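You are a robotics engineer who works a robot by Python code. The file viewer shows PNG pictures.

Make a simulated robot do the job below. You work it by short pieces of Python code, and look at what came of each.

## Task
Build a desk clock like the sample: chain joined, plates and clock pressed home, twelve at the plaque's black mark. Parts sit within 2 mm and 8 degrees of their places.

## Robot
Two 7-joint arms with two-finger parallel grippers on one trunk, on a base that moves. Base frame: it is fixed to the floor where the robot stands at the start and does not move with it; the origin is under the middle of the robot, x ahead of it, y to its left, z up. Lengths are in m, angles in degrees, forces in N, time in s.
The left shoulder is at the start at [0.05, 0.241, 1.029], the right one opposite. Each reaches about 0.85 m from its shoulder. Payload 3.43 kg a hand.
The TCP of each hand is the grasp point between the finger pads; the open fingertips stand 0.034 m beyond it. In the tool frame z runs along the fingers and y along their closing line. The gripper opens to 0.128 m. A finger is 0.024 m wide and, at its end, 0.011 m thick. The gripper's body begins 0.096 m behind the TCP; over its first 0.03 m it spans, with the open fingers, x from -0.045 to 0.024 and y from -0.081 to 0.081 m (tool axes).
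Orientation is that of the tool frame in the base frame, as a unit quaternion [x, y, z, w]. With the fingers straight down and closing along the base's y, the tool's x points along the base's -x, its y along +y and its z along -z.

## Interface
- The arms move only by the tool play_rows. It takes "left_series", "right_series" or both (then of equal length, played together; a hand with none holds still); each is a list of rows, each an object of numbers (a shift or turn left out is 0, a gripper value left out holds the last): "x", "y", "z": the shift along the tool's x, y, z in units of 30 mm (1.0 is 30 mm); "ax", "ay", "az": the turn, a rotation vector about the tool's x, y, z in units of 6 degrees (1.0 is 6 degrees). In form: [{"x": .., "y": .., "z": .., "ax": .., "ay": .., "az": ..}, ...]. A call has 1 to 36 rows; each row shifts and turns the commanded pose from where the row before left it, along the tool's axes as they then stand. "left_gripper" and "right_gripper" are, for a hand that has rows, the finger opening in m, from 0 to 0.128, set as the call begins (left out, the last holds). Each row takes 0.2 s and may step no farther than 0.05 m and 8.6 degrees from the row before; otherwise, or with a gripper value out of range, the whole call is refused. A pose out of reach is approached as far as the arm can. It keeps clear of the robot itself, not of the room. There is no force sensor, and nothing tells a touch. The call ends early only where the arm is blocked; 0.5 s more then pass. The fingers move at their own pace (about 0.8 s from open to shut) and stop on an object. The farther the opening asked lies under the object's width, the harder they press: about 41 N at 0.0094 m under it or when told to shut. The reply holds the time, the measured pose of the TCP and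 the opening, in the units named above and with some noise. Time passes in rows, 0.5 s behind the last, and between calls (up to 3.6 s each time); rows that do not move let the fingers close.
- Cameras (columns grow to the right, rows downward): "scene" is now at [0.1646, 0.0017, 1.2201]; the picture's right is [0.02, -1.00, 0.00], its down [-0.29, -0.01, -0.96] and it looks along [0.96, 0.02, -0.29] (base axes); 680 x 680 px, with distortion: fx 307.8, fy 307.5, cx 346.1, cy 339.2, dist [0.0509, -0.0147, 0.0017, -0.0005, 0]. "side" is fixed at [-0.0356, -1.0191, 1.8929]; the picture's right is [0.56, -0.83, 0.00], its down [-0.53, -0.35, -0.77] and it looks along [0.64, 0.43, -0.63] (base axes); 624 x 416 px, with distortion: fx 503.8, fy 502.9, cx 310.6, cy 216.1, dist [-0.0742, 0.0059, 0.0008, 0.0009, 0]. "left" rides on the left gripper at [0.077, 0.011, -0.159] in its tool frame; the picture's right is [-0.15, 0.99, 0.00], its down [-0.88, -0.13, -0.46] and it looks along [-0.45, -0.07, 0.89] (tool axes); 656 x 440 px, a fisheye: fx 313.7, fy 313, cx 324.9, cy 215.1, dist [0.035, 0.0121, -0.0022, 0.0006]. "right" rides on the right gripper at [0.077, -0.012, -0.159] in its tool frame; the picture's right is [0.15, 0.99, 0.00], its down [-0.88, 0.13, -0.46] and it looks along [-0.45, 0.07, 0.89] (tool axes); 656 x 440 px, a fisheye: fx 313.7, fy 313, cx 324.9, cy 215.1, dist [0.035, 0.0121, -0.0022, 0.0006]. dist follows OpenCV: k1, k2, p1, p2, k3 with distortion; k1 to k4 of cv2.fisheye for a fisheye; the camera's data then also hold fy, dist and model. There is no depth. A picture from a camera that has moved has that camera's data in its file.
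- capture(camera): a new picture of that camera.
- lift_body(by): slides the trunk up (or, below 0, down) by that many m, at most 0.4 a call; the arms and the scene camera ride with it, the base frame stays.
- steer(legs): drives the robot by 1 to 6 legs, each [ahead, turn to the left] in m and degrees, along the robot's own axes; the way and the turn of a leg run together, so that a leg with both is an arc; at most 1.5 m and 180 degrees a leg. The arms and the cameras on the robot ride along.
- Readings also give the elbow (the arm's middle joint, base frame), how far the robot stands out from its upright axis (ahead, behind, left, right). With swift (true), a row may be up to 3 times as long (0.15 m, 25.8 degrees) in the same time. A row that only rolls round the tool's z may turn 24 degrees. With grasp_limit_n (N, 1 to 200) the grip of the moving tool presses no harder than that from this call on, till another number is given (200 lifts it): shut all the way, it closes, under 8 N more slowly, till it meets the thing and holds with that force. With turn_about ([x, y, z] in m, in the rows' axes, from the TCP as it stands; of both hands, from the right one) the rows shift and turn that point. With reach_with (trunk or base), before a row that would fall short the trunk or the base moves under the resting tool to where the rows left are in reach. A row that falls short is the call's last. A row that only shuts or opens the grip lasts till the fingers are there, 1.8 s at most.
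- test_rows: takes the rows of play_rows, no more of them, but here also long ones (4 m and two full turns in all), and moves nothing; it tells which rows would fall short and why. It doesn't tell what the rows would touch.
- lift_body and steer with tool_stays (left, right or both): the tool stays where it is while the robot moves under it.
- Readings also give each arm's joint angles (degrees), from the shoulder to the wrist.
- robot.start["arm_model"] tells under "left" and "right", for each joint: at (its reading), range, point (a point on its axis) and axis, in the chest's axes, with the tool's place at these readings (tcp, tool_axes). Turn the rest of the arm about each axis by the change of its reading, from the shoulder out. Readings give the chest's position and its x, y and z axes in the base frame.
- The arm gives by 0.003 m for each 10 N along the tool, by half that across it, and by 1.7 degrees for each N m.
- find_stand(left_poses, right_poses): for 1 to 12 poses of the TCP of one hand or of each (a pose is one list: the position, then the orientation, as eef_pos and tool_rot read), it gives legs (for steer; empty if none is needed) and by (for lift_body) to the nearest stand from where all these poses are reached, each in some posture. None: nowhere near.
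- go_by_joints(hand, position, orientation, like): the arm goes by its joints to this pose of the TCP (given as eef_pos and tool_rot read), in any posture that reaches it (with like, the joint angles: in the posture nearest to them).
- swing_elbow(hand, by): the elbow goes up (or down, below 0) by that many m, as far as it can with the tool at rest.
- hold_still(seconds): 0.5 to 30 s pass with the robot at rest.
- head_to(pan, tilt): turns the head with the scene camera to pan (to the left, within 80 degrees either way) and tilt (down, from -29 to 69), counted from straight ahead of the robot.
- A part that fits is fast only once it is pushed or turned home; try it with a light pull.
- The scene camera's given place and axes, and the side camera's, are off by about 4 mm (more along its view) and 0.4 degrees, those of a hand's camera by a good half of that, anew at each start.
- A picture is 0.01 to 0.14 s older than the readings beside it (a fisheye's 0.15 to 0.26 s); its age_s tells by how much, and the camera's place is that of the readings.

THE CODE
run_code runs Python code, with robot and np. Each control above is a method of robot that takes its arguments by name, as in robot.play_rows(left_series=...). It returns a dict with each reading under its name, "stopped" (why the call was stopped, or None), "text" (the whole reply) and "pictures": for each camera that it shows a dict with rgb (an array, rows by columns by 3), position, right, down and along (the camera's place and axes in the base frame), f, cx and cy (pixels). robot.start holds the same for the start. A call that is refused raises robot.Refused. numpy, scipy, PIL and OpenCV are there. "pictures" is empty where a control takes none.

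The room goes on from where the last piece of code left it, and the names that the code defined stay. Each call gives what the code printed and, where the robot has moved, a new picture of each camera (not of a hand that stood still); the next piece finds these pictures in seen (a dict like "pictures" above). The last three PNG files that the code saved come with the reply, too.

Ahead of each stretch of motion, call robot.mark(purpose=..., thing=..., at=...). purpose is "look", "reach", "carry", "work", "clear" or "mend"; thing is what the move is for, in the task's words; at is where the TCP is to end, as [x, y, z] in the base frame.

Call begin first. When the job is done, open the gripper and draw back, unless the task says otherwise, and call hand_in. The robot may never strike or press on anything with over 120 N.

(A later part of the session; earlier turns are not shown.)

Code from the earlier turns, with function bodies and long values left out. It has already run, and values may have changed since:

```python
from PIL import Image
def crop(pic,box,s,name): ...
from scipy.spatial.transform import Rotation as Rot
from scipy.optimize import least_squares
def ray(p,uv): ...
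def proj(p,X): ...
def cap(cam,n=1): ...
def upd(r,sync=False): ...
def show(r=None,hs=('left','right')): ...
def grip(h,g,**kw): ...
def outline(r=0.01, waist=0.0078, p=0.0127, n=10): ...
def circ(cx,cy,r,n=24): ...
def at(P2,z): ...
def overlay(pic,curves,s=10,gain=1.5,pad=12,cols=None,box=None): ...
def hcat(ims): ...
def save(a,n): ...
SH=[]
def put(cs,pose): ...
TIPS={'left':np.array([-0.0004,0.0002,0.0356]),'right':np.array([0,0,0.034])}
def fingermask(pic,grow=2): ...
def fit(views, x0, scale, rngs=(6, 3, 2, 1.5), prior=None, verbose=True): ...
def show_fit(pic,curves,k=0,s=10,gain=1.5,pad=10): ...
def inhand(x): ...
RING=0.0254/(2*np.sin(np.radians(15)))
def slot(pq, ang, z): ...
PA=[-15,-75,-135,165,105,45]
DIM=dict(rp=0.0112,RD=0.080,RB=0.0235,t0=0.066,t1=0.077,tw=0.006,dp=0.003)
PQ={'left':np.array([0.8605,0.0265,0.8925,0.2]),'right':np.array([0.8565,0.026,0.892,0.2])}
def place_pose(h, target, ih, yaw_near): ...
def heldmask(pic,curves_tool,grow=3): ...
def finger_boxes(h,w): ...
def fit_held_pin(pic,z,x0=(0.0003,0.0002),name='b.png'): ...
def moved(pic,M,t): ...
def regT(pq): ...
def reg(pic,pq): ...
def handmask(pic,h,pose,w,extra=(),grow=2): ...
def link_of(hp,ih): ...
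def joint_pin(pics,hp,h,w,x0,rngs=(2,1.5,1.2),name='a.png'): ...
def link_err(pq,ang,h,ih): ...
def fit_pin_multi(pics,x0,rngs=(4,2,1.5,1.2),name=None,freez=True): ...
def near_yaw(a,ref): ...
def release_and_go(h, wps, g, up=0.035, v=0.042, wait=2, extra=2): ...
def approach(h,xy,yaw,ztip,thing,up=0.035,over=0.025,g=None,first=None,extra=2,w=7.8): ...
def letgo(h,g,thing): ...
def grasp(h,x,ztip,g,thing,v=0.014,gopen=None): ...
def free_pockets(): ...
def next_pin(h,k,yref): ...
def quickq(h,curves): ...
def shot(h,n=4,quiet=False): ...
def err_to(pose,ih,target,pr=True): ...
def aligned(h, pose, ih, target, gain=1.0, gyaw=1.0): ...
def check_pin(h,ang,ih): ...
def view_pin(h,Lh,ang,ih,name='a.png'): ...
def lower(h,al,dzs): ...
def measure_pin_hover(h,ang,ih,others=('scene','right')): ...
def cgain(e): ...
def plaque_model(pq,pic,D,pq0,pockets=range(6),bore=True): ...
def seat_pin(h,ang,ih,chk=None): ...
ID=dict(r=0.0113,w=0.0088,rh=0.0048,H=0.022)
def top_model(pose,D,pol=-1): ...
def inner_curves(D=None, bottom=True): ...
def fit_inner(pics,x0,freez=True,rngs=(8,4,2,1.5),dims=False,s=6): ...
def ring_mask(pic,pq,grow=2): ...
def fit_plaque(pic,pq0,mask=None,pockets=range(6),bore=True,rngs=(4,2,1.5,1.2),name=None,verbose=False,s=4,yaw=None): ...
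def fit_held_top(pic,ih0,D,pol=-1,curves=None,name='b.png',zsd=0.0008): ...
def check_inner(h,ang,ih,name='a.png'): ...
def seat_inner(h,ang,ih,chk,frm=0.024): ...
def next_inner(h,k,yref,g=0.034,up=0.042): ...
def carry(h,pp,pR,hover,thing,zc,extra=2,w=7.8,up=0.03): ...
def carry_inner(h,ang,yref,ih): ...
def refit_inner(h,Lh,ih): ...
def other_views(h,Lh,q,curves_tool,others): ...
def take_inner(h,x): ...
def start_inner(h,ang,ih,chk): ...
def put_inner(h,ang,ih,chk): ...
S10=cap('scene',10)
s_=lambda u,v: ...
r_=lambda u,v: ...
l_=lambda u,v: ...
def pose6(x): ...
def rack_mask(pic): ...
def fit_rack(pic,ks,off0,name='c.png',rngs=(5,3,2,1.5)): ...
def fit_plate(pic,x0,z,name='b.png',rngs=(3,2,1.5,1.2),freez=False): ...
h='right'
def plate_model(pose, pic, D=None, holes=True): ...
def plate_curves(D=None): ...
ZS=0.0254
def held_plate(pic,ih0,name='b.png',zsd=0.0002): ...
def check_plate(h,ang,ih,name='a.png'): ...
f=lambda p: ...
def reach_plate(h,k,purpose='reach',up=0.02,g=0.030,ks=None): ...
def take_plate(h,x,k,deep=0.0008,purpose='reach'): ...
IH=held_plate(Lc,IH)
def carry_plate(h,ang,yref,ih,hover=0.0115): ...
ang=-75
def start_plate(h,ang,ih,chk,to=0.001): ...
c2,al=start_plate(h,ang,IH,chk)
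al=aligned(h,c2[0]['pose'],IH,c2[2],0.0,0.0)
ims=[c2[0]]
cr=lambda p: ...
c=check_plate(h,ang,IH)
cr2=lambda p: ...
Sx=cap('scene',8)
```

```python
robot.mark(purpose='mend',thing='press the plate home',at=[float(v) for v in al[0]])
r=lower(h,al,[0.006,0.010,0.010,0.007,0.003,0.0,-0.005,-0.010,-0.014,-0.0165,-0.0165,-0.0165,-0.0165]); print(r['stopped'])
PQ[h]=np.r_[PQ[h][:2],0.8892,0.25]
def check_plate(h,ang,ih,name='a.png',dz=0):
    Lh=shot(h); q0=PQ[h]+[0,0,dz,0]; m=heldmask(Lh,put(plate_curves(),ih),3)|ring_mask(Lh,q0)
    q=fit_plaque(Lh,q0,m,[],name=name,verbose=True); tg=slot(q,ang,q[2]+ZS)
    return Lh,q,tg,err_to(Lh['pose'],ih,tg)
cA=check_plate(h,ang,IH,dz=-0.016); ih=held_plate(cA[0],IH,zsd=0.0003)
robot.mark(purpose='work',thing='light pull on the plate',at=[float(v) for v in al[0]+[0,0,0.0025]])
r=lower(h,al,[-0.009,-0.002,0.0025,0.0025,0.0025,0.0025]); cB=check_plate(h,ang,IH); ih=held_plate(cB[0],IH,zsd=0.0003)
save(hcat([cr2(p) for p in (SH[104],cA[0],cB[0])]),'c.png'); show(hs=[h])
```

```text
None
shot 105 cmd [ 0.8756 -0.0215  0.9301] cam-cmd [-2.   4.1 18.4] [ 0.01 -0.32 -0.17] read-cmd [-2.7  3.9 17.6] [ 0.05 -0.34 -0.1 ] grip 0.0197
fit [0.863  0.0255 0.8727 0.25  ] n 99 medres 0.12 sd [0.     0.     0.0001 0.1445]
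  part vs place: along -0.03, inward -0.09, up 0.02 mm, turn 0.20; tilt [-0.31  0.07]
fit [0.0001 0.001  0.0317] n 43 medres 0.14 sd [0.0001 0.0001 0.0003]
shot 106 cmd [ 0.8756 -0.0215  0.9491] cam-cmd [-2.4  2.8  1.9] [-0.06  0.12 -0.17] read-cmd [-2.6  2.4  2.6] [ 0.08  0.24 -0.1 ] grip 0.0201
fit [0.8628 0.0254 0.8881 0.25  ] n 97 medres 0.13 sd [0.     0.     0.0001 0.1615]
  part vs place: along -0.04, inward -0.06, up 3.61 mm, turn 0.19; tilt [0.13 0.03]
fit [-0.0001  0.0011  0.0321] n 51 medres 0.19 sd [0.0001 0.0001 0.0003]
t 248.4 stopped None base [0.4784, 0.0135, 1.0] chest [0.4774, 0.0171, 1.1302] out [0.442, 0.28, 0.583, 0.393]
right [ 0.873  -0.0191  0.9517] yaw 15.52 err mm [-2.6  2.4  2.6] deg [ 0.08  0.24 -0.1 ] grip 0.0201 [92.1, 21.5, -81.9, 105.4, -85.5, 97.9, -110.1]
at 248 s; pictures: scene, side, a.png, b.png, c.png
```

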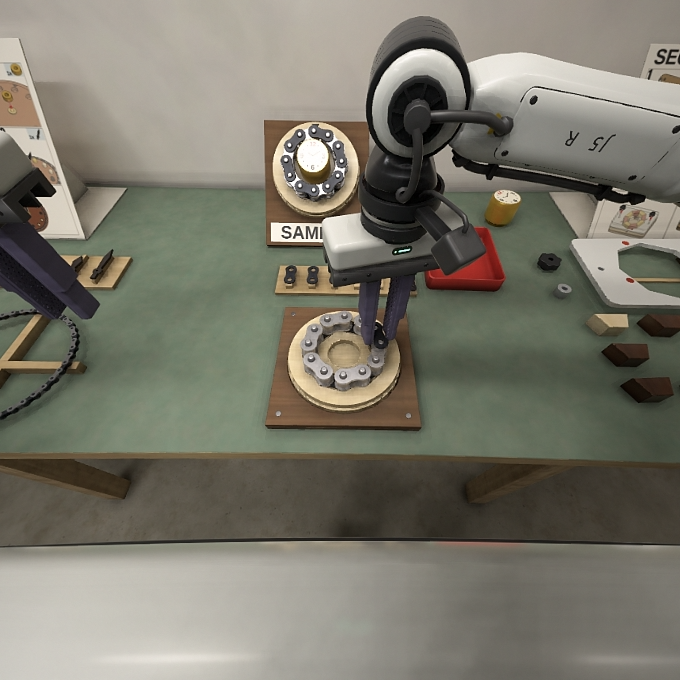

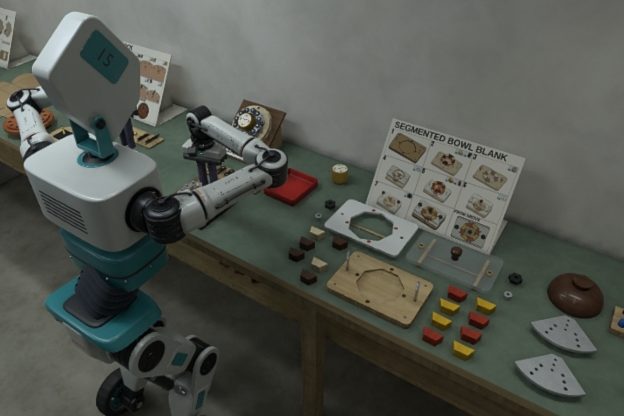

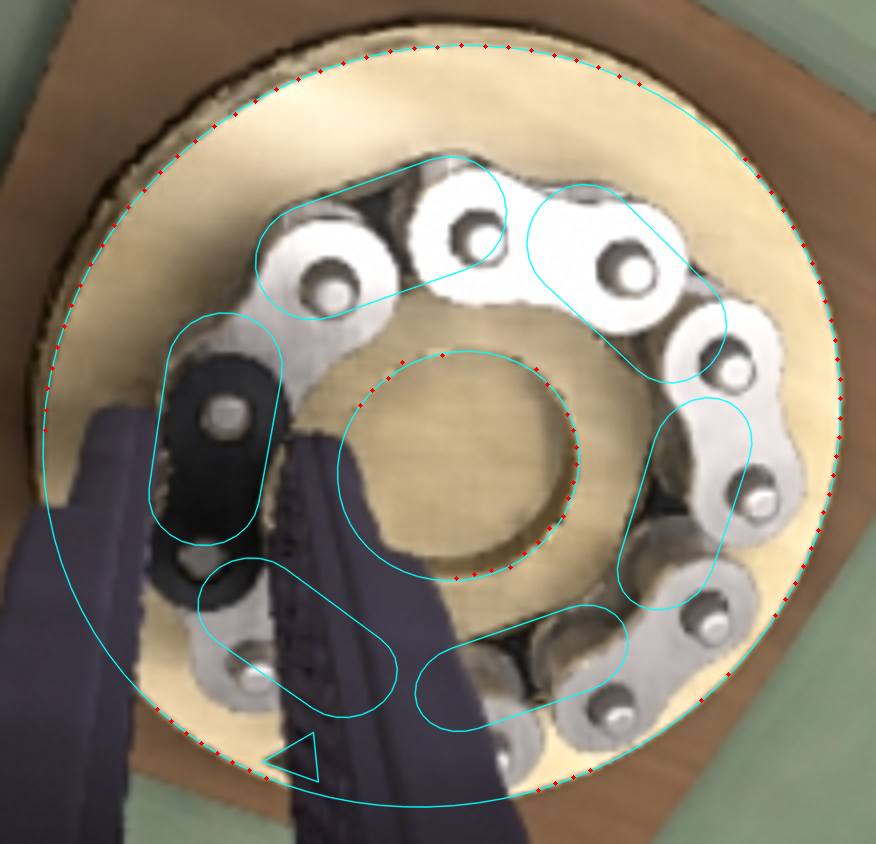

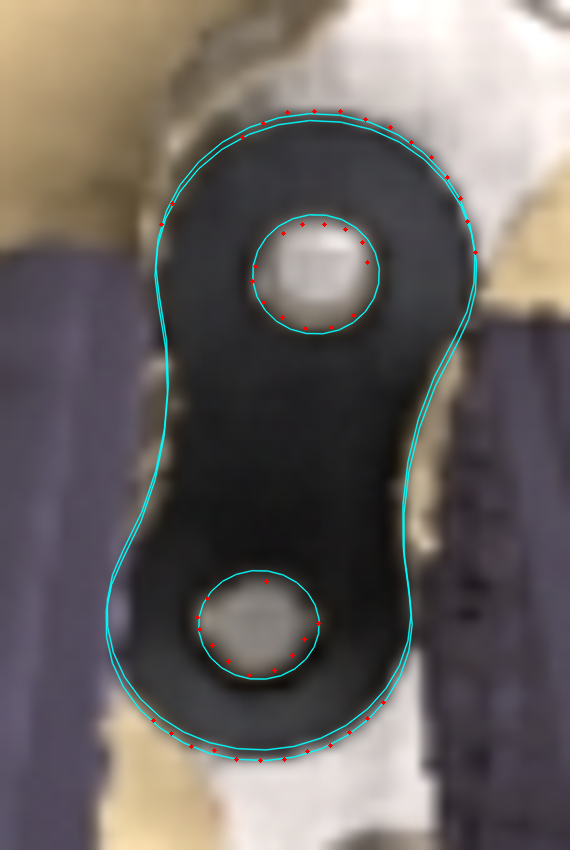

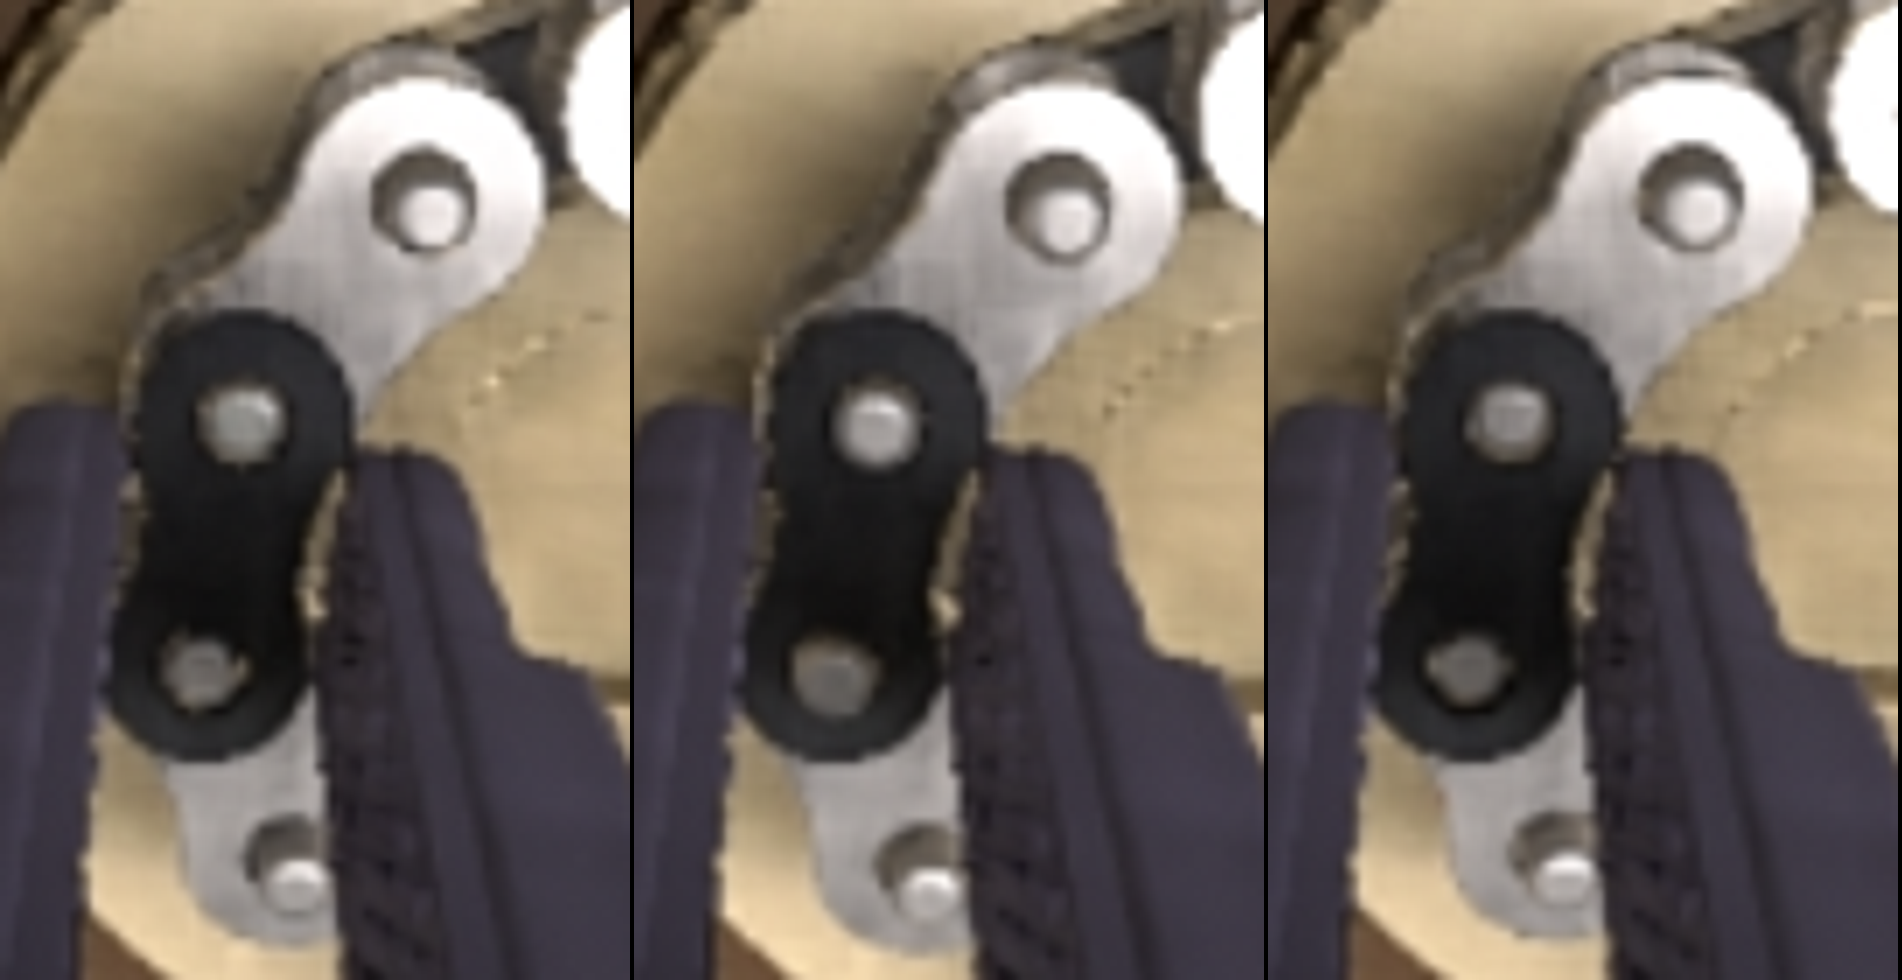

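```python
def prof(p,u0,u1,v0,v1,ch=1):
    return p['f32'][v0:v1,u0:u1,ch].mean(1)
def half_edge(pr,rise):
    g=np.diff(pr)*(1 if rise else -1); g=np.clip(g,0,None); j=g.argmax(); w=g[max(j-2,0):j+3]; idx=np.arange(max(j-2,0),max(j-2,0)+len(w)); return (w*idx).sum()/w.sum()+.5
for si in (99,100,101,102,103,104,105,106):
    p=SH[si]; lin=dict(f32=(p['f32']/255)**2.2)
    print(si,'plate near end %.2f'%(149+half_edge(prof(lin,327,333,149,161),False)),'far end %.2f'%(213+half_edge(prof(lin,321,327,213,225),True)),
      'finger L tip %.2f'%(161+half_edge(prof(lin,300,308,161,173),False)),'finger R tip %.2f'%(168+half_edge(prof(lin,349,356,168,180),False)),p['grip'])
# sample: fit the disc, then plates' height
def spose(x): return np.array(x[:3]),Rot.from_euler('ZYZ',[x[3],-x[4],x[5]],degrees=True).as_matrix()
def sdisc(x,p):
    ps=spose(x); c2,m2=circ(0,0,DIM['RD'],90); P3=at(c2,0)@ps[1].T+ps[0]; N3=at(m2,0)@ps[1].T
    return P3,np.c_[N3,np.tile(ps[1][:,2],(len(N3),1))],-np.ones(len(P3))
d=ray(S10,np.array([315.,166.])); 
for dist in (0.64,):
    c0=S10['position']+d*dist; print(c0)
    save(overlay(S10,put([at(circ(0,0,DIM['RD'],90)[0],0)],spose(list(c0)+[0,45,0])),s=8,gain=1),'a.png')
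```

```text
99 plate near end 153.58 far end 218.74 finger L tip 166.45 finger R tip 172.92 0.0202
100 plate near end 153.73 far end 218.73 finger L tip 166.43 finger R tip 173.38 0.0202
101 plate near end 153.68 far end 218.74 finger L tip 166.49 finger R tip 173.36 0.0202
102 plate near end 153.61 far end 218.75 finger L tip 166.56 finger R tip 173.39 0.0202
103 plate near end 153.59 far end 218.74 finger L tip 166.52 finger R tip 173.36 0.0202
104 plate near end 153.61 far end 218.75 finger L tip 166.51 finger R tip 173.38 0.0202
105 plate near end 153.59 far end 218.74 finger L tip 166.54 finger R tip 173.35 0.0197
106 plate near end 153.61 far end 218.74 finger L tip 166.53 finger R tip 173.39 0.0201
[1.194  0.0852 0.9828]
at 248 s; pictures: a.png
```

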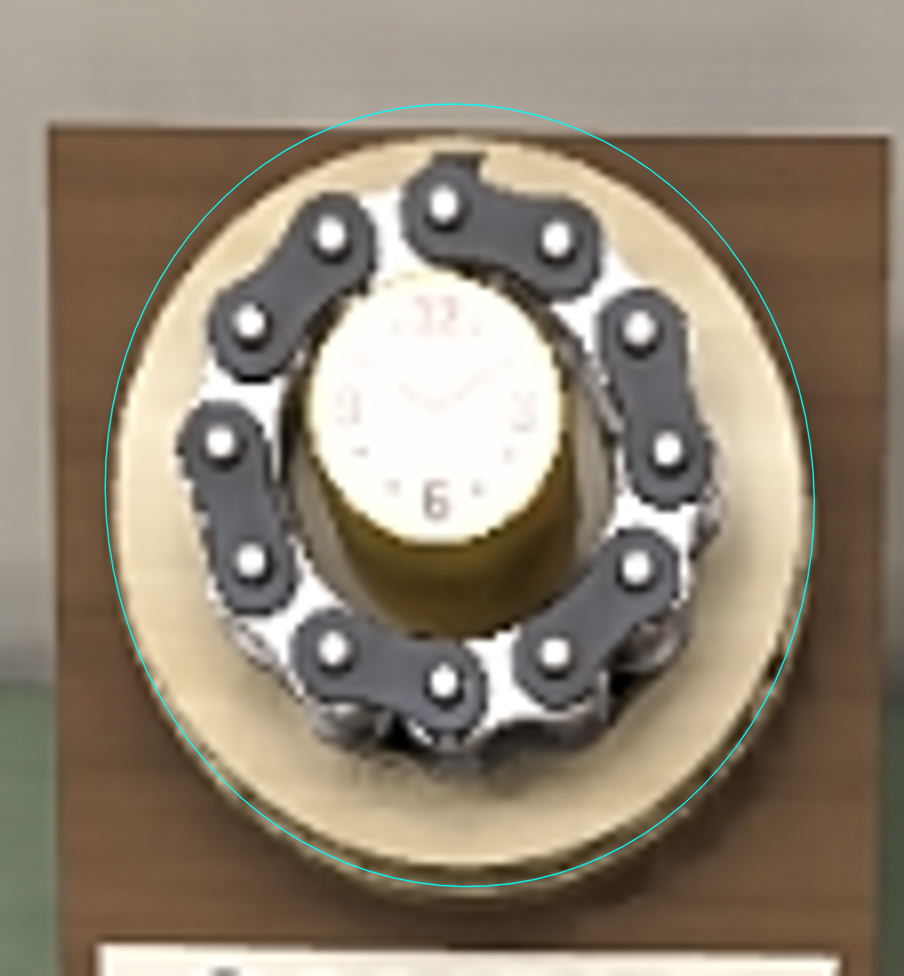

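```python
def samp_fit(S_):
    c0=S_['position']+ray(S_,np.array([315.,166.]))*0.655
    f=lambda x,p:sdisc(list(x)+[0],p)
    x=fit([(S_,f,None)],list(c0)+[0,40],[.001]*3+[2,2],(3,2,1.5,1.2))
    return x
xs=samp_fit(S10)
def splates(x,p,xs=xs):
    ps=spose(list(x[:5])+[x[5]]); Ps=[];Ns=[]
    for a_ in PA:
        sl=slot(np.zeros(4),a_,x[6]); pose=(ps[1]@sl[0]+ps[0],ps[1]@sl[1]); P3,N3,_=plate_model(pose,p,holes=False); Ps.append(P3);Ns.append(N3)
    P3=np.vstack(Ps);N3=np.vstack(Ns); D3,DN,dp=sdisc(x[:6],p)
    return np.r_[P3,D3],np.r_[np.c_[N3,np.tile(ps[1][:,2],(len(N3),1))],DN],np.r_[np.ones(len(P3)),dp]
x=fit([(S10,splates,None)],list(xs)+[0,0.0254],[.001]*3+[2,2,2,.001],(2,1.5,1.2,1.0)); XS=x
ps=spose(x[:6]); cur=[at(circ(0,0,DIM['RD'],90)[0],0)]+sum([put(plate_curves(),slot(np.zeros(4),a_,x[6])) for a_ in PA],[])
save(show_fit(S10,put(cur,ps),s=11,gain=1,pad=4),'a.png')
# pin tips: bright blobs
G=S10['f32'][...,2]; hs=[]
for k in range(12):
    a_=np.radians(30*k); b=np.array([RING*np.cos(a_),RING*np.sin(a_),0.028]); uv=proj(S10,ps[1]@b+ps[0]); u,v=np.round(uv).astype(int)
    W=np.clip(G[v-3:v+4,u-3:u+4]-150,0,None); yy,xx_=np.mgrid[v-3:v+4,u-3:u+4]; W=W*((yy-uv[1])**2+(xx_-uv[0])**2<9); c=np.array([(W*xx_).sum(),(W*yy).sum()])/W.sum()
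    s=least_squares(lambda z:proj(S10,ps[1]@np.r_[b[:2],z[0]]+ps[0])-c,[0.028]); hs.append(s.x[0])
print(np.round(np.array(hs)*1000,1),np.mean(hs))
def sclock(y,p):
    c2,m2=circ(0,0,y[1],40); P3=at(c2,y[0])@ps[1].T+ps[0]; N3=at(m2,0)@ps[1].T; return P3,np.c_[N3,np.tile(ps[1][:,2],(40,1))],-np.ones(40)
print(fit([(dict(S10,ch=2),sclock,None)],[0.05,0.022],[.001,.001],(3,2,1.5)))
```

```text
fit [ 1.2122  0.0877  0.9739  0.8704 39.2003] n 88 medres 0.07 sd [0.0004 0.0001 0.0002 0.1621 0.112 ]
fit [ 1.2134  0.0879  0.9732  0.7202 39.5548 -0.5786  0.0258] n 425 medres 0.16 sd [0.0006 0.0001 0.0003 0.19   0.1609 0.1255 0.0002]
[28.8 28.7 28.5 28.  28.4 28.4 28.5 28.4 28.9 28.2 29.1 28.8] 0.02855100220818235
fit [0.0437 0.0267] n 39 medres 0.11 sd [0.0002 0.0001]
[0.0437 0.0267]
at 248 s; pictures: a.png
```

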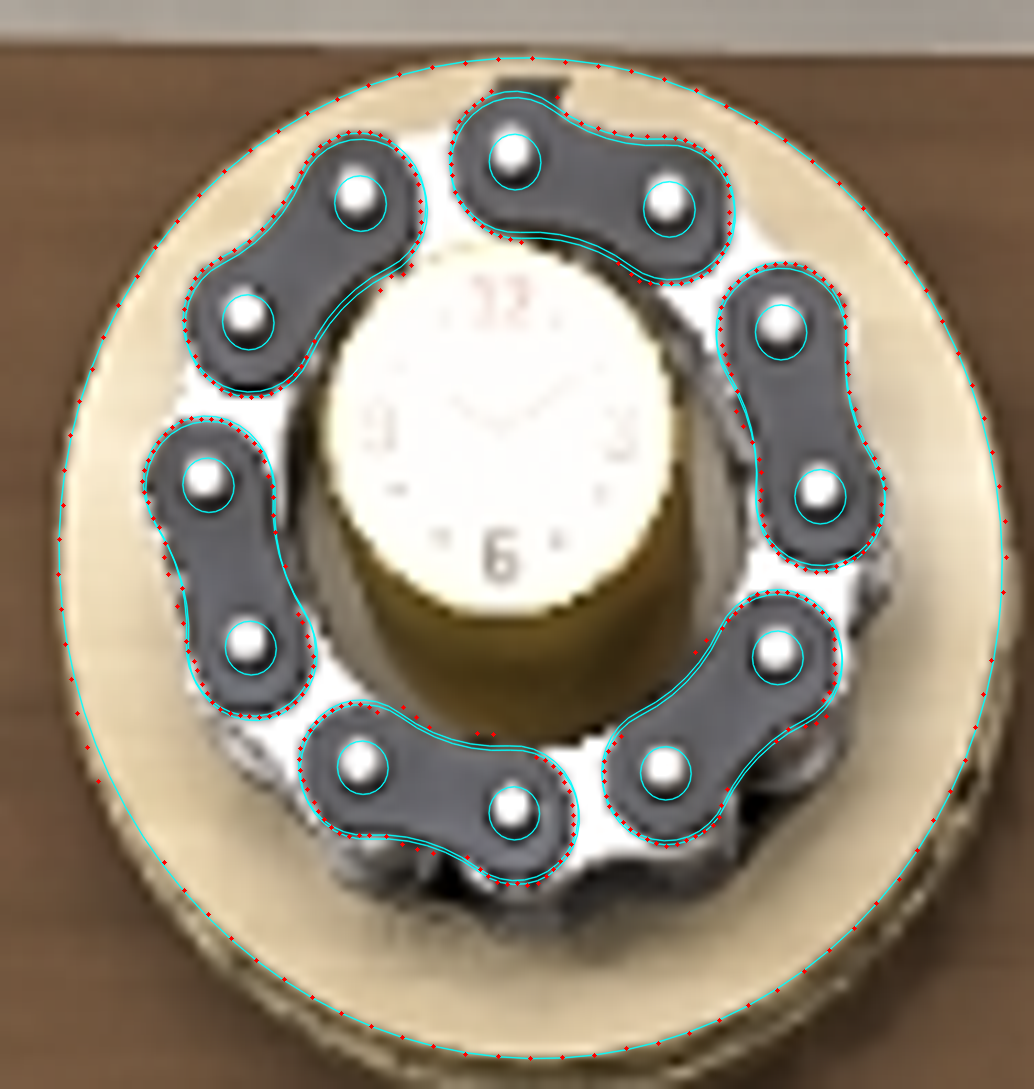

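```python
robot.mark(purpose='work',thing='press the plate home',at=[float(v) for v in al[0]+[0,0,0.003]])
lower(h,al,[0.008,0.009,0.005,0.002,0.0,0.0])
grip(h,0.026)
lower(h,al,[0.004,0.0062,0.0062])
grip(h,0.0115); upd(robot.hold_still(seconds=0.5))
L1_=shot(h); q0=PQ[h]; q=fit_plaque(L1_,q0,fingermask(L1_,3)|ring_mask(L1_,q0)|heldmask(L1_,put(plate_curves(),IH),6),[],verbose=True)
tip=L1_['pose'][0]+L1_['pose'][1]@TIPS[h]; sl=slot(q,ang,q[2]); print('tip vs slot',sl[1].T@(tip-sl[0])*1000)
crop(L1_,(280,130,380,240),8,'c.png'); Sx=cap('scene',8); crop(Sx,(345,310,405,375),14,'b.png')
```

```text
shot 107 cmd [ 0.8756 -0.0215  0.9528] cam-cmd [-3.4  5.7  1.2] [ 0.05  0.07 -0.05] read-cmd [-3.   4.3 -0.1] [ 0.1   0.13 -0.1 ] grip 0.0121
fit [0.8632 0.025  0.8889 0.25  ] n 102 medres 0.15 sd [0.0001 0.0001 0.0001 0.1893]
tip vs slot [-0.332   0.3784 28.9921]
at 252 s; pictures: scene, right, side, c.png, b.png
```

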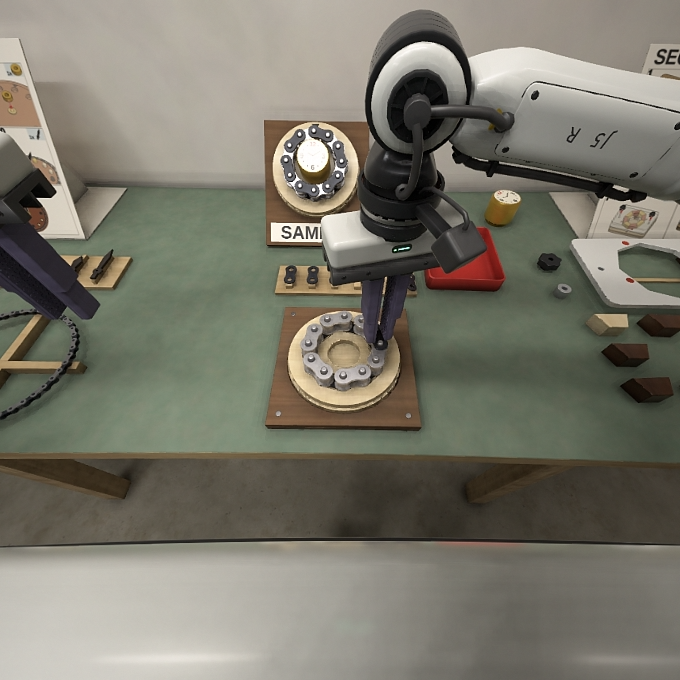

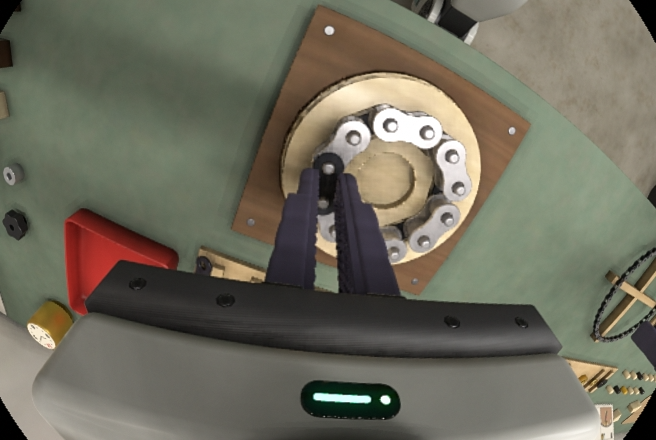

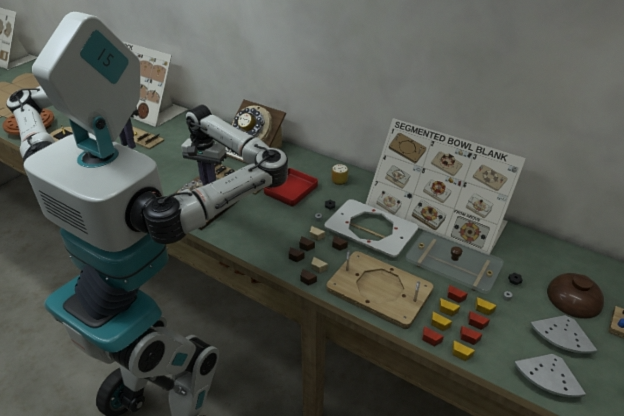

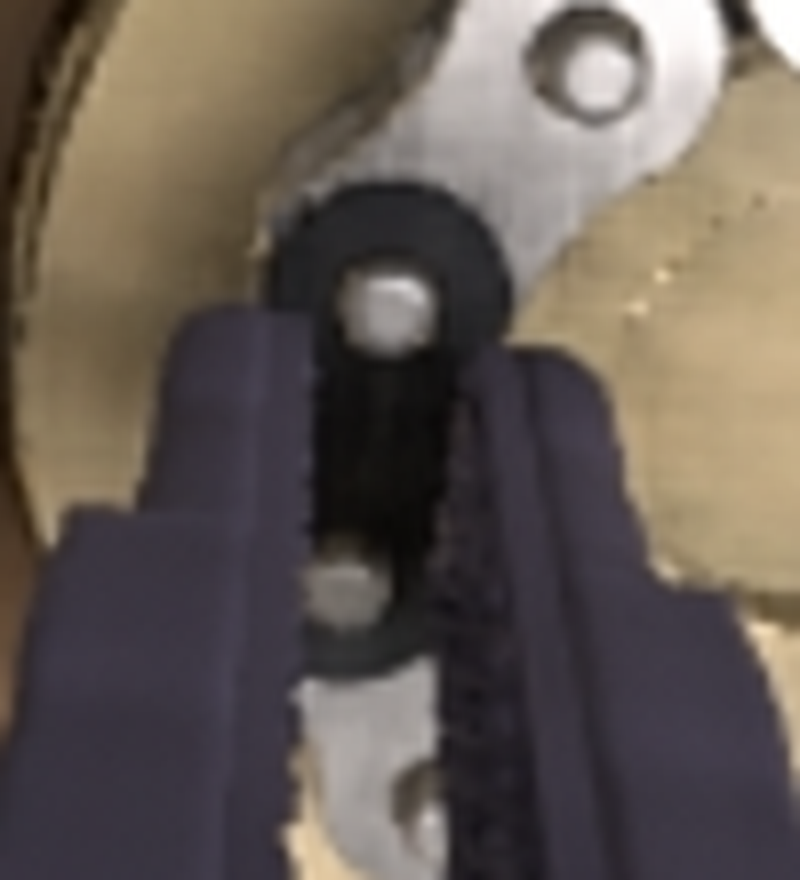

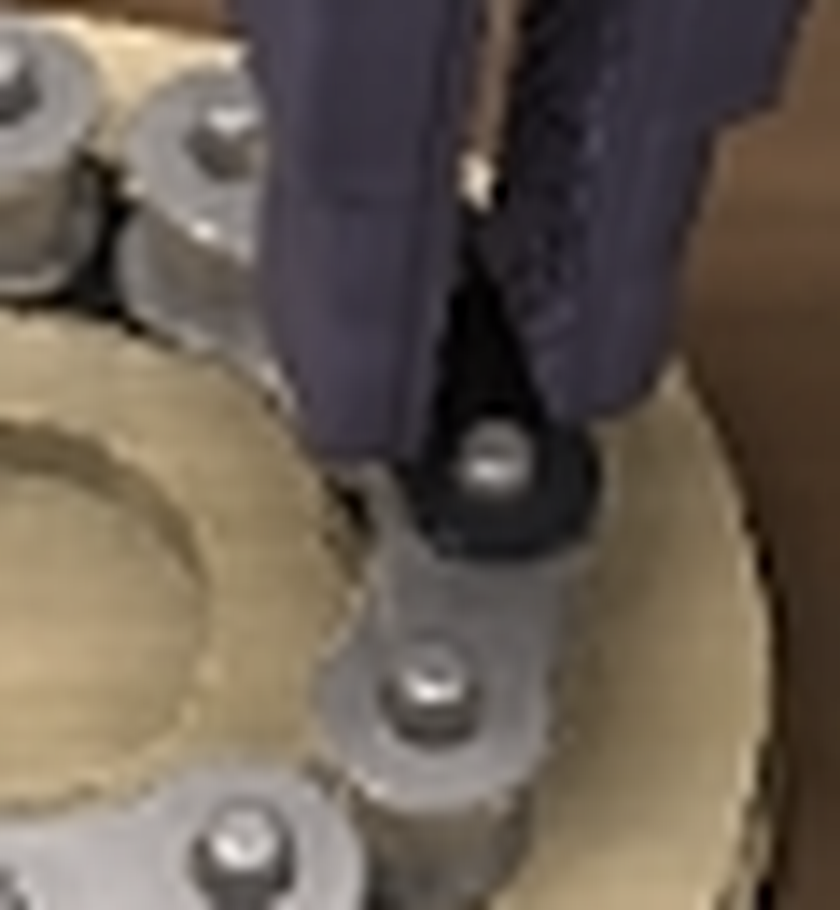

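```python
def plate_height(views,ang,name=None,x0=(0,0,0)):
    # views: list of (pic, q, mask); returns along, inward, up of the plate against its place
    vs=[]
    def ps(x,q):
        s=slot(q,ang,q[2]+ZS); return s[0]+s[1]@np.array(x[:3]),s[1]
    for p,q,m in views: vs.append((p,(lambda x,p,q=q:plate_model(ps(x,q),p,holes=False)),(lambda x,p,m=m:m)))
    x=fit(vs,list(x0),[.001]*3,(2.5,1.5,1.2),prior=[0.0002,0.0002,1])
    if name: save(hcat([show_fit(p,put(plate_curves(),ps(x,q)),i,s=10,gain=1.3,pad=8) for i,(p,q,m) in enumerate(views)]),name)
    return x
def scene_view(h,Lh,q,n=8):
    Sx=cap('scene',n); M,t=regT(q); hp=(M@Lh['pose'][0]+t,M@Lh['pose'][1]); q0=PQ['scene']; pr=reg(Sx,q0)
    hm=handmask(pr,h,hp,Lh['grip'],[],2); qq=fit_plaque(Sx,q0,hm|ring_mask(Sx,q0),[],verbose=False); return Sx,qq,hm
sv=scene_view(h,L1_,q)
plate_height([(L1_,q,fingermask(L1_,2))],ang); plate_height([sv],ang); plate_height([(L1_,q,fingermask(L1_,2)),sv],ang,'a.png')
```

```text
fit [ 0.0001 -0.0001  0.0005] n 24 medres 0.13 sd [0.0001 0.0001 0.0004]
fit [-0.     -0.0006  0.0009] n 18 medres 0.12 sd [0.0001 0.0001 0.0003]
fit [-0.0001 -0.0003  0.0011] n 42 medres 0.14 sd [0.0001 0.0001 0.0003]
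at 252 s; pictures: a.png
```

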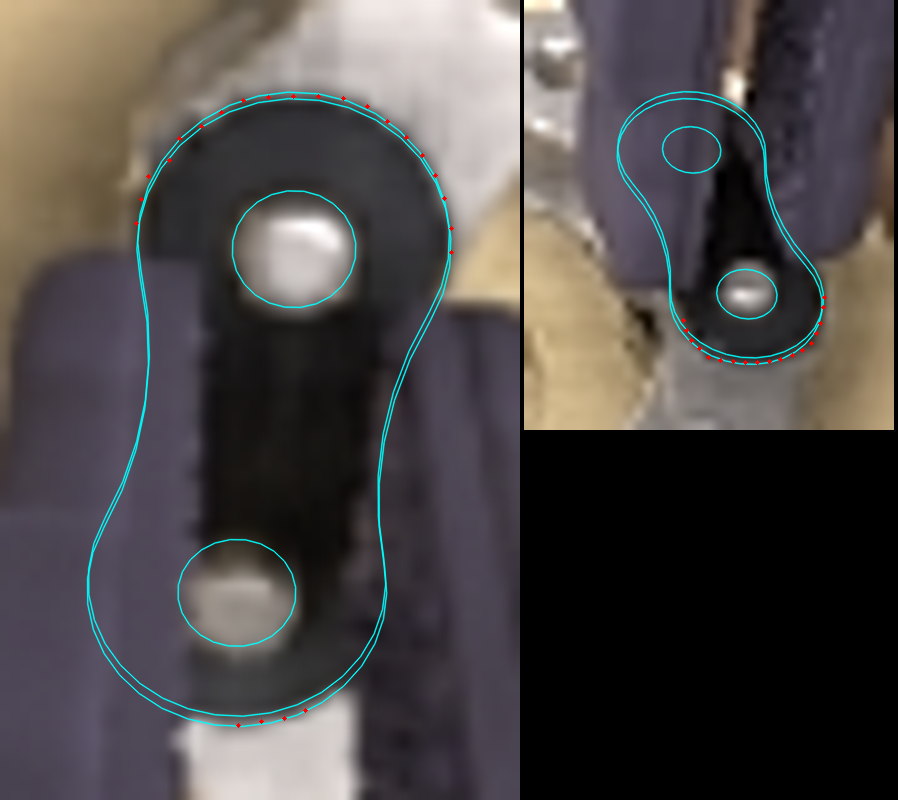

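```python
robot.mark(purpose='work',thing='press the plate home',at=[float(v) for v in al[0]+[0,0,0.003]])
r=lower(h,al,[0.004,0.002,-0.002,-0.007,-0.011,-0.0125,-0.0125,-0.0125,-0.0125]); print(r['stopped'])
L2_=shot(h); q0=PQ[h]+[0,0,-0.0155,0]; q=fit_plaque(L2_,q0,fingermask(L2_,3)|ring_mask(L2_,q0)|heldmask(L2_,put(plate_curves(),IH),6),[],verbose=True)
tip=L2_['pose'][0]+L2_['pose'][1]@TIPS[h]; sl=slot(q,ang,q[2]); print('tip vs slot',sl[1].T@(tip-sl[0])*1000)
sv2=scene_view(h,L2_,q)
plate_height([(L2_,q,fingermask(L2_,2))],ang); plate_height([sv2],ang); plate_height([(L2_,q,fingermask(L2_,2)),sv2],ang,'a.png')
crs=lambda p:np.array(Image.fromarray(p['rgb']).crop((355,320,400,375)).resize((45*14,55*14),Image.BICUBIC))
save(hcat([crs(sv[0]),crs(sv2[0])]),'b.png'); save(hcat([cr2(L1_),cr2(L2_)]),'c.png')
```

```text
None
shot 108 cmd [ 0.8756 -0.0215  0.9341] cam-cmd [-1.8  5.2 18.1] [ 0.05 -0.53 -0.17] read-cmd [-1.5  4.5 17.3] [ 0.27 -0.31 -0.21] grip 0.0121
fit [0.8632 0.0249 0.8731 0.25  ] n 87 medres 0.14 sd [0.     0.     0.0001 0.1696]
tip vs slot [ 0.1244  0.3995 26.079 ]
fit [ 0.0003  0.0002 -0.0011] n 25 medres 0.14 sd [0.0002 0.0001 0.0004]
fit [-0.     -0.      0.0003] n 17 medres 0.09 sd [0.0001 0.0001 0.0002]
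fit [-0.0001  0.0001 -0.    ] n 43 medres 0.16 sd [0.0001 0.0001 0.0003]
at 254 s; pictures: scene, side, a.png, b.png, c.png
```

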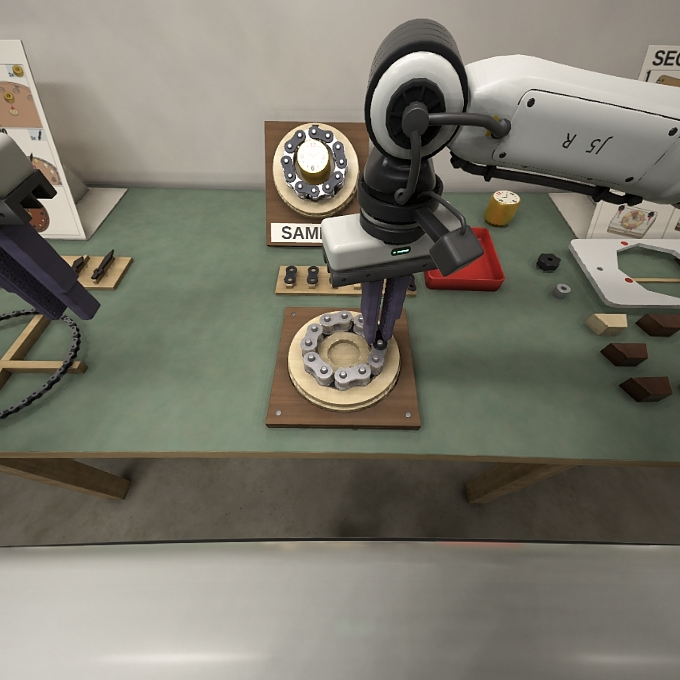

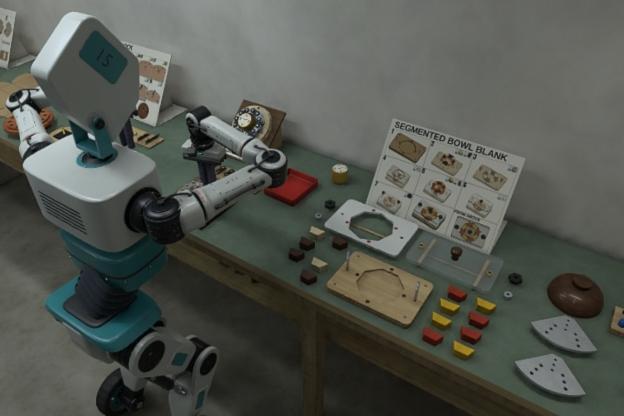

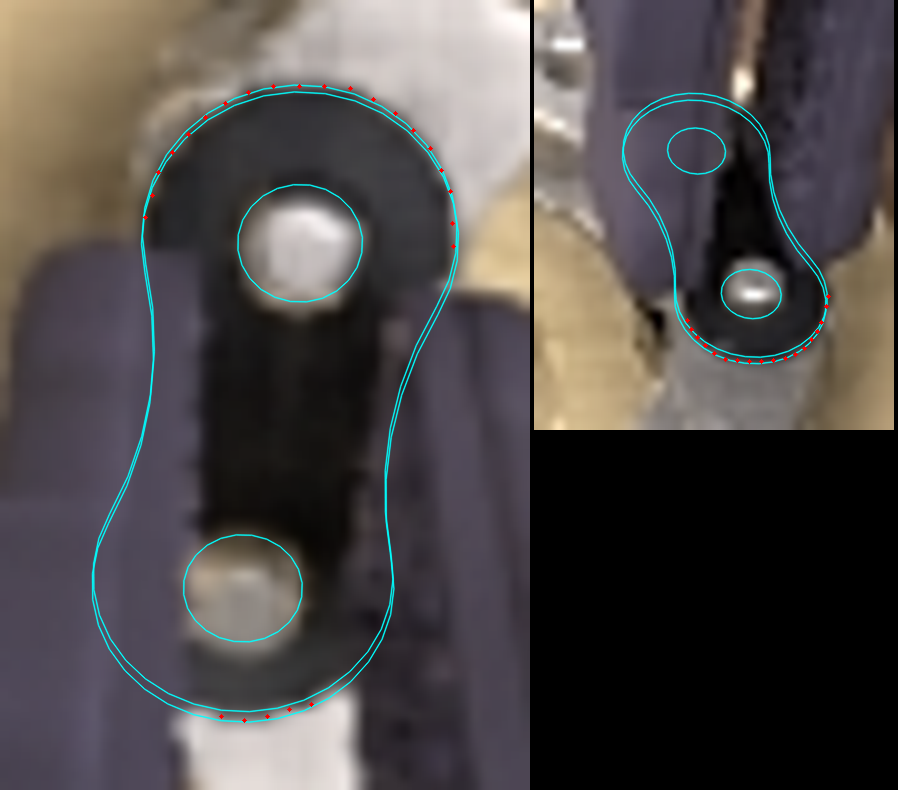

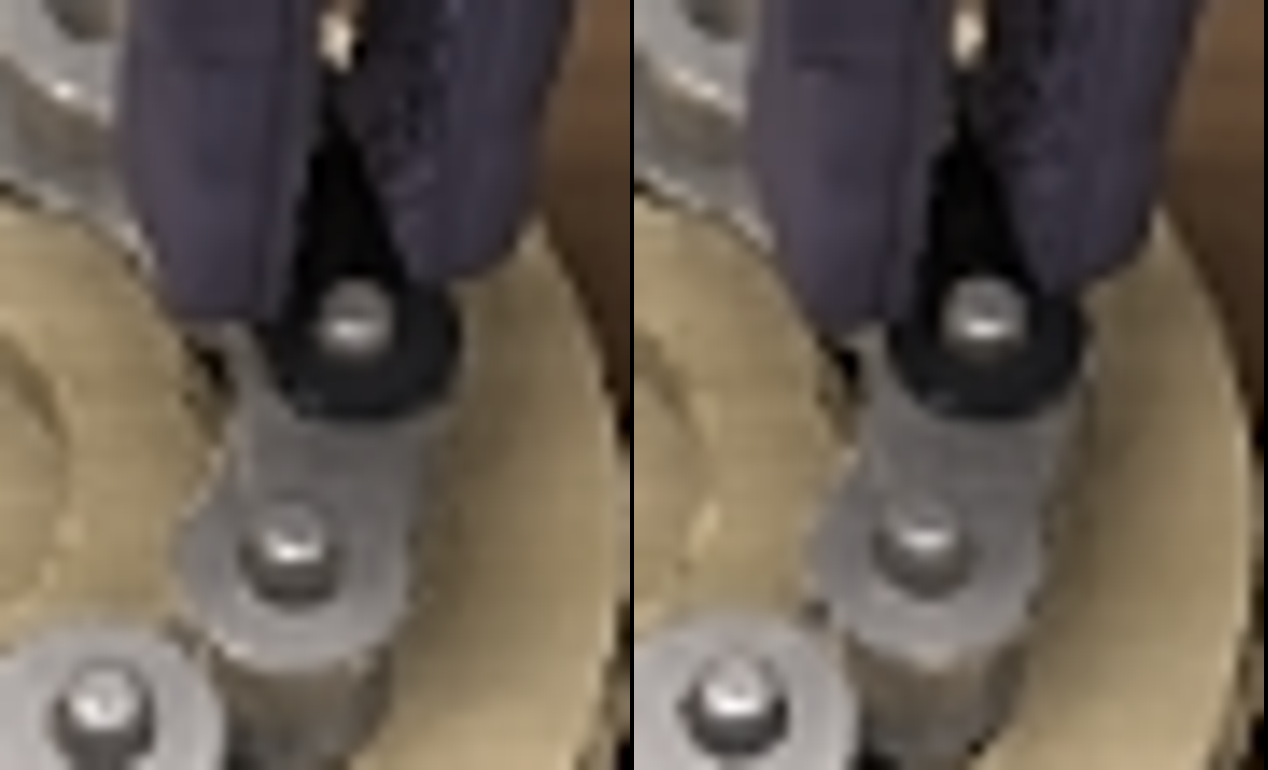

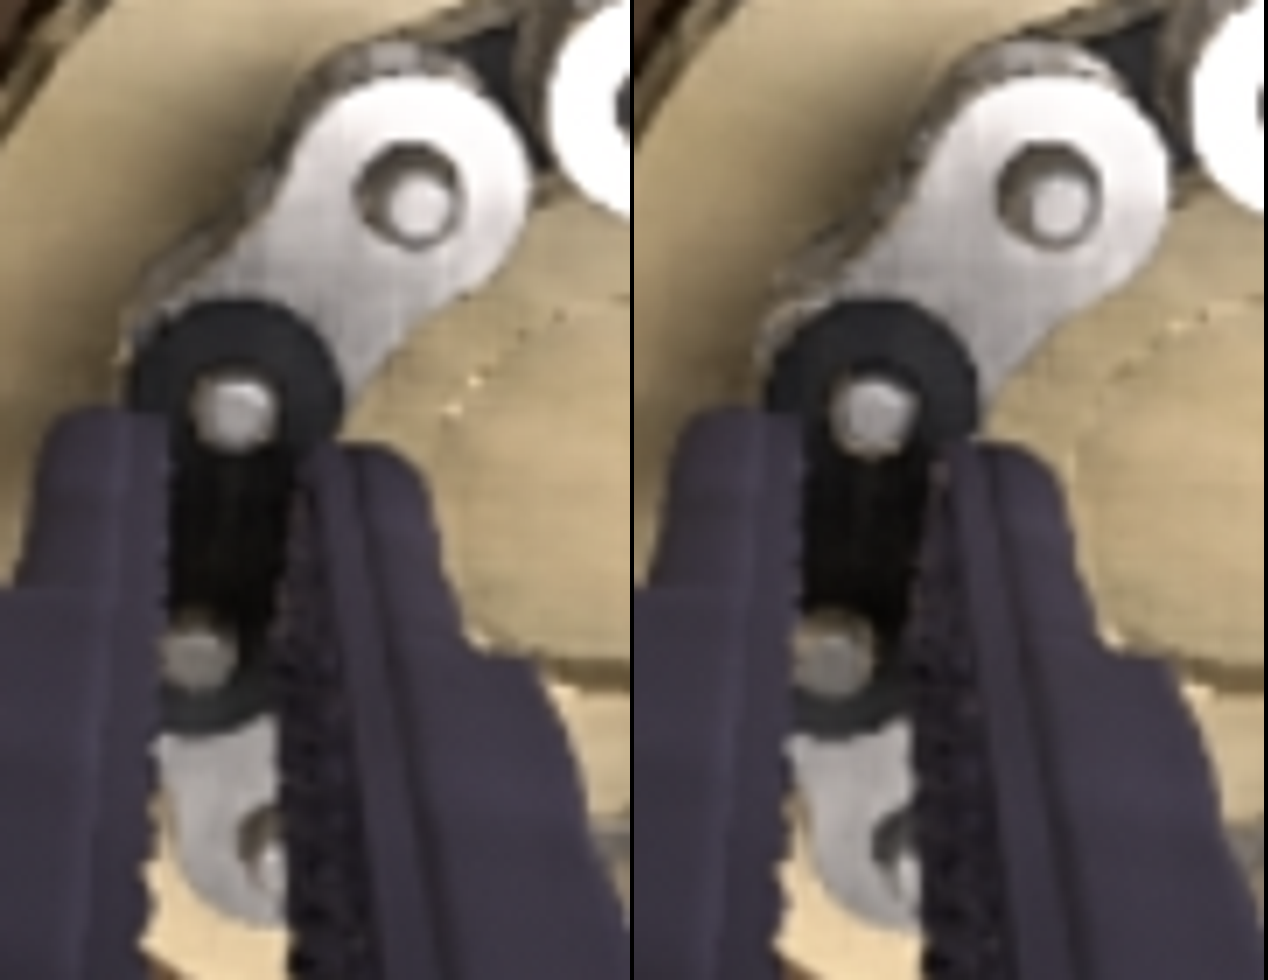

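```python
robot.mark(purpose='work',thing='light pull on the plate',at=[float(v) for v in al[0]+[0,0,0.002]])
lower(h,al,[-0.005,0.002,0.0055,0.0055])
grip(h,0.026)
lower(h,al,[0.002,0.0003,0.0003])
r=grip(h,0.008); upd(robot.hold_still(seconds=0.5))
cA=check_plate(h,ang,IH); ihA=held_plate(cA[0],IH,zsd=0.001); print(plate_height([(cA[0],cA[1],fingermask(cA[0],2))],ang))
r=lower(h,al,[0.002,0.003,0.003,0.003,0.003]); cB=check_plate(h,ang,IH); ihB=held_plate(cB[0],IH,zsd=0.001)
save(hcat([cr2(p) for p in (cA[0],cB[0],SH[106])]),'c.png'); show(hs=[h])
```

```text
shot 109 cmd [ 0.8756 -0.0215  0.9469] cam-cmd [0.  3.3 1.8] [-0.13  0.1  -0.16] read-cmd [-3.   2.8  1.9] [ 0.08  0.24 -0.1 ] grip 0.0199
fit [0.8624 0.0257 0.8887 0.25  ] n 102 medres 0.14 sd [0.     0.     0.0001 0.1792]
  part vs place: along 0.22, inward -0.49, up 0.84 mm, turn 0.20; tilt [0.13 0.1 ]
fit [0.    0.001 0.033] n 52 medres 0.16 sd [0.0001 0.0001 0.0004]
fit [ 0.0002 -0.0006 -0.0002] n 28 medres 0.11 sd [0.0001 0.0001 0.0003]
[ 0.0002 -0.0006 -0.0002]
shot 110 cmd [ 0.8756 -0.0215  0.9496] cam-cmd [-0.3  4.2  0.3] [-0.06  0.03 -0.14] read-cmd [-2.2  2.9 -0.9] [ 0.08  0.24 -0.1 ] grip 0.0199
fit [0.8625 0.0257 0.89   0.25  ] n 106 medres 0.13 sd [0.     0.     0.0001 0.1582]
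  part vs place: along 0.22, inward -0.48, up 2.24 mm, turn 0.22; tilt [0.05 0.05]
fit [-0.      0.0011  0.033 ] n 51 medres 0.12 sd [0.0001 0.     0.0003]
t 258.8 stopped None base [0.4784, 0.0135, 1.0] chest [0.4787, 0.0164, 1.1305] out [0.442, 0.28, 0.583, 0.393]
right [ 0.8734 -0.0186  0.9487] yaw 15.52 err mm [-2.2  2.9 -0.9] deg [ 0.08  0.24 -0.1 ] grip 0.0199 [91.9, 21.5, -81.9, 105.4, -85.8, 97.9, -110.1]
at 259 s; pictures: scene, right, side, a.png, b.png, c.png
```

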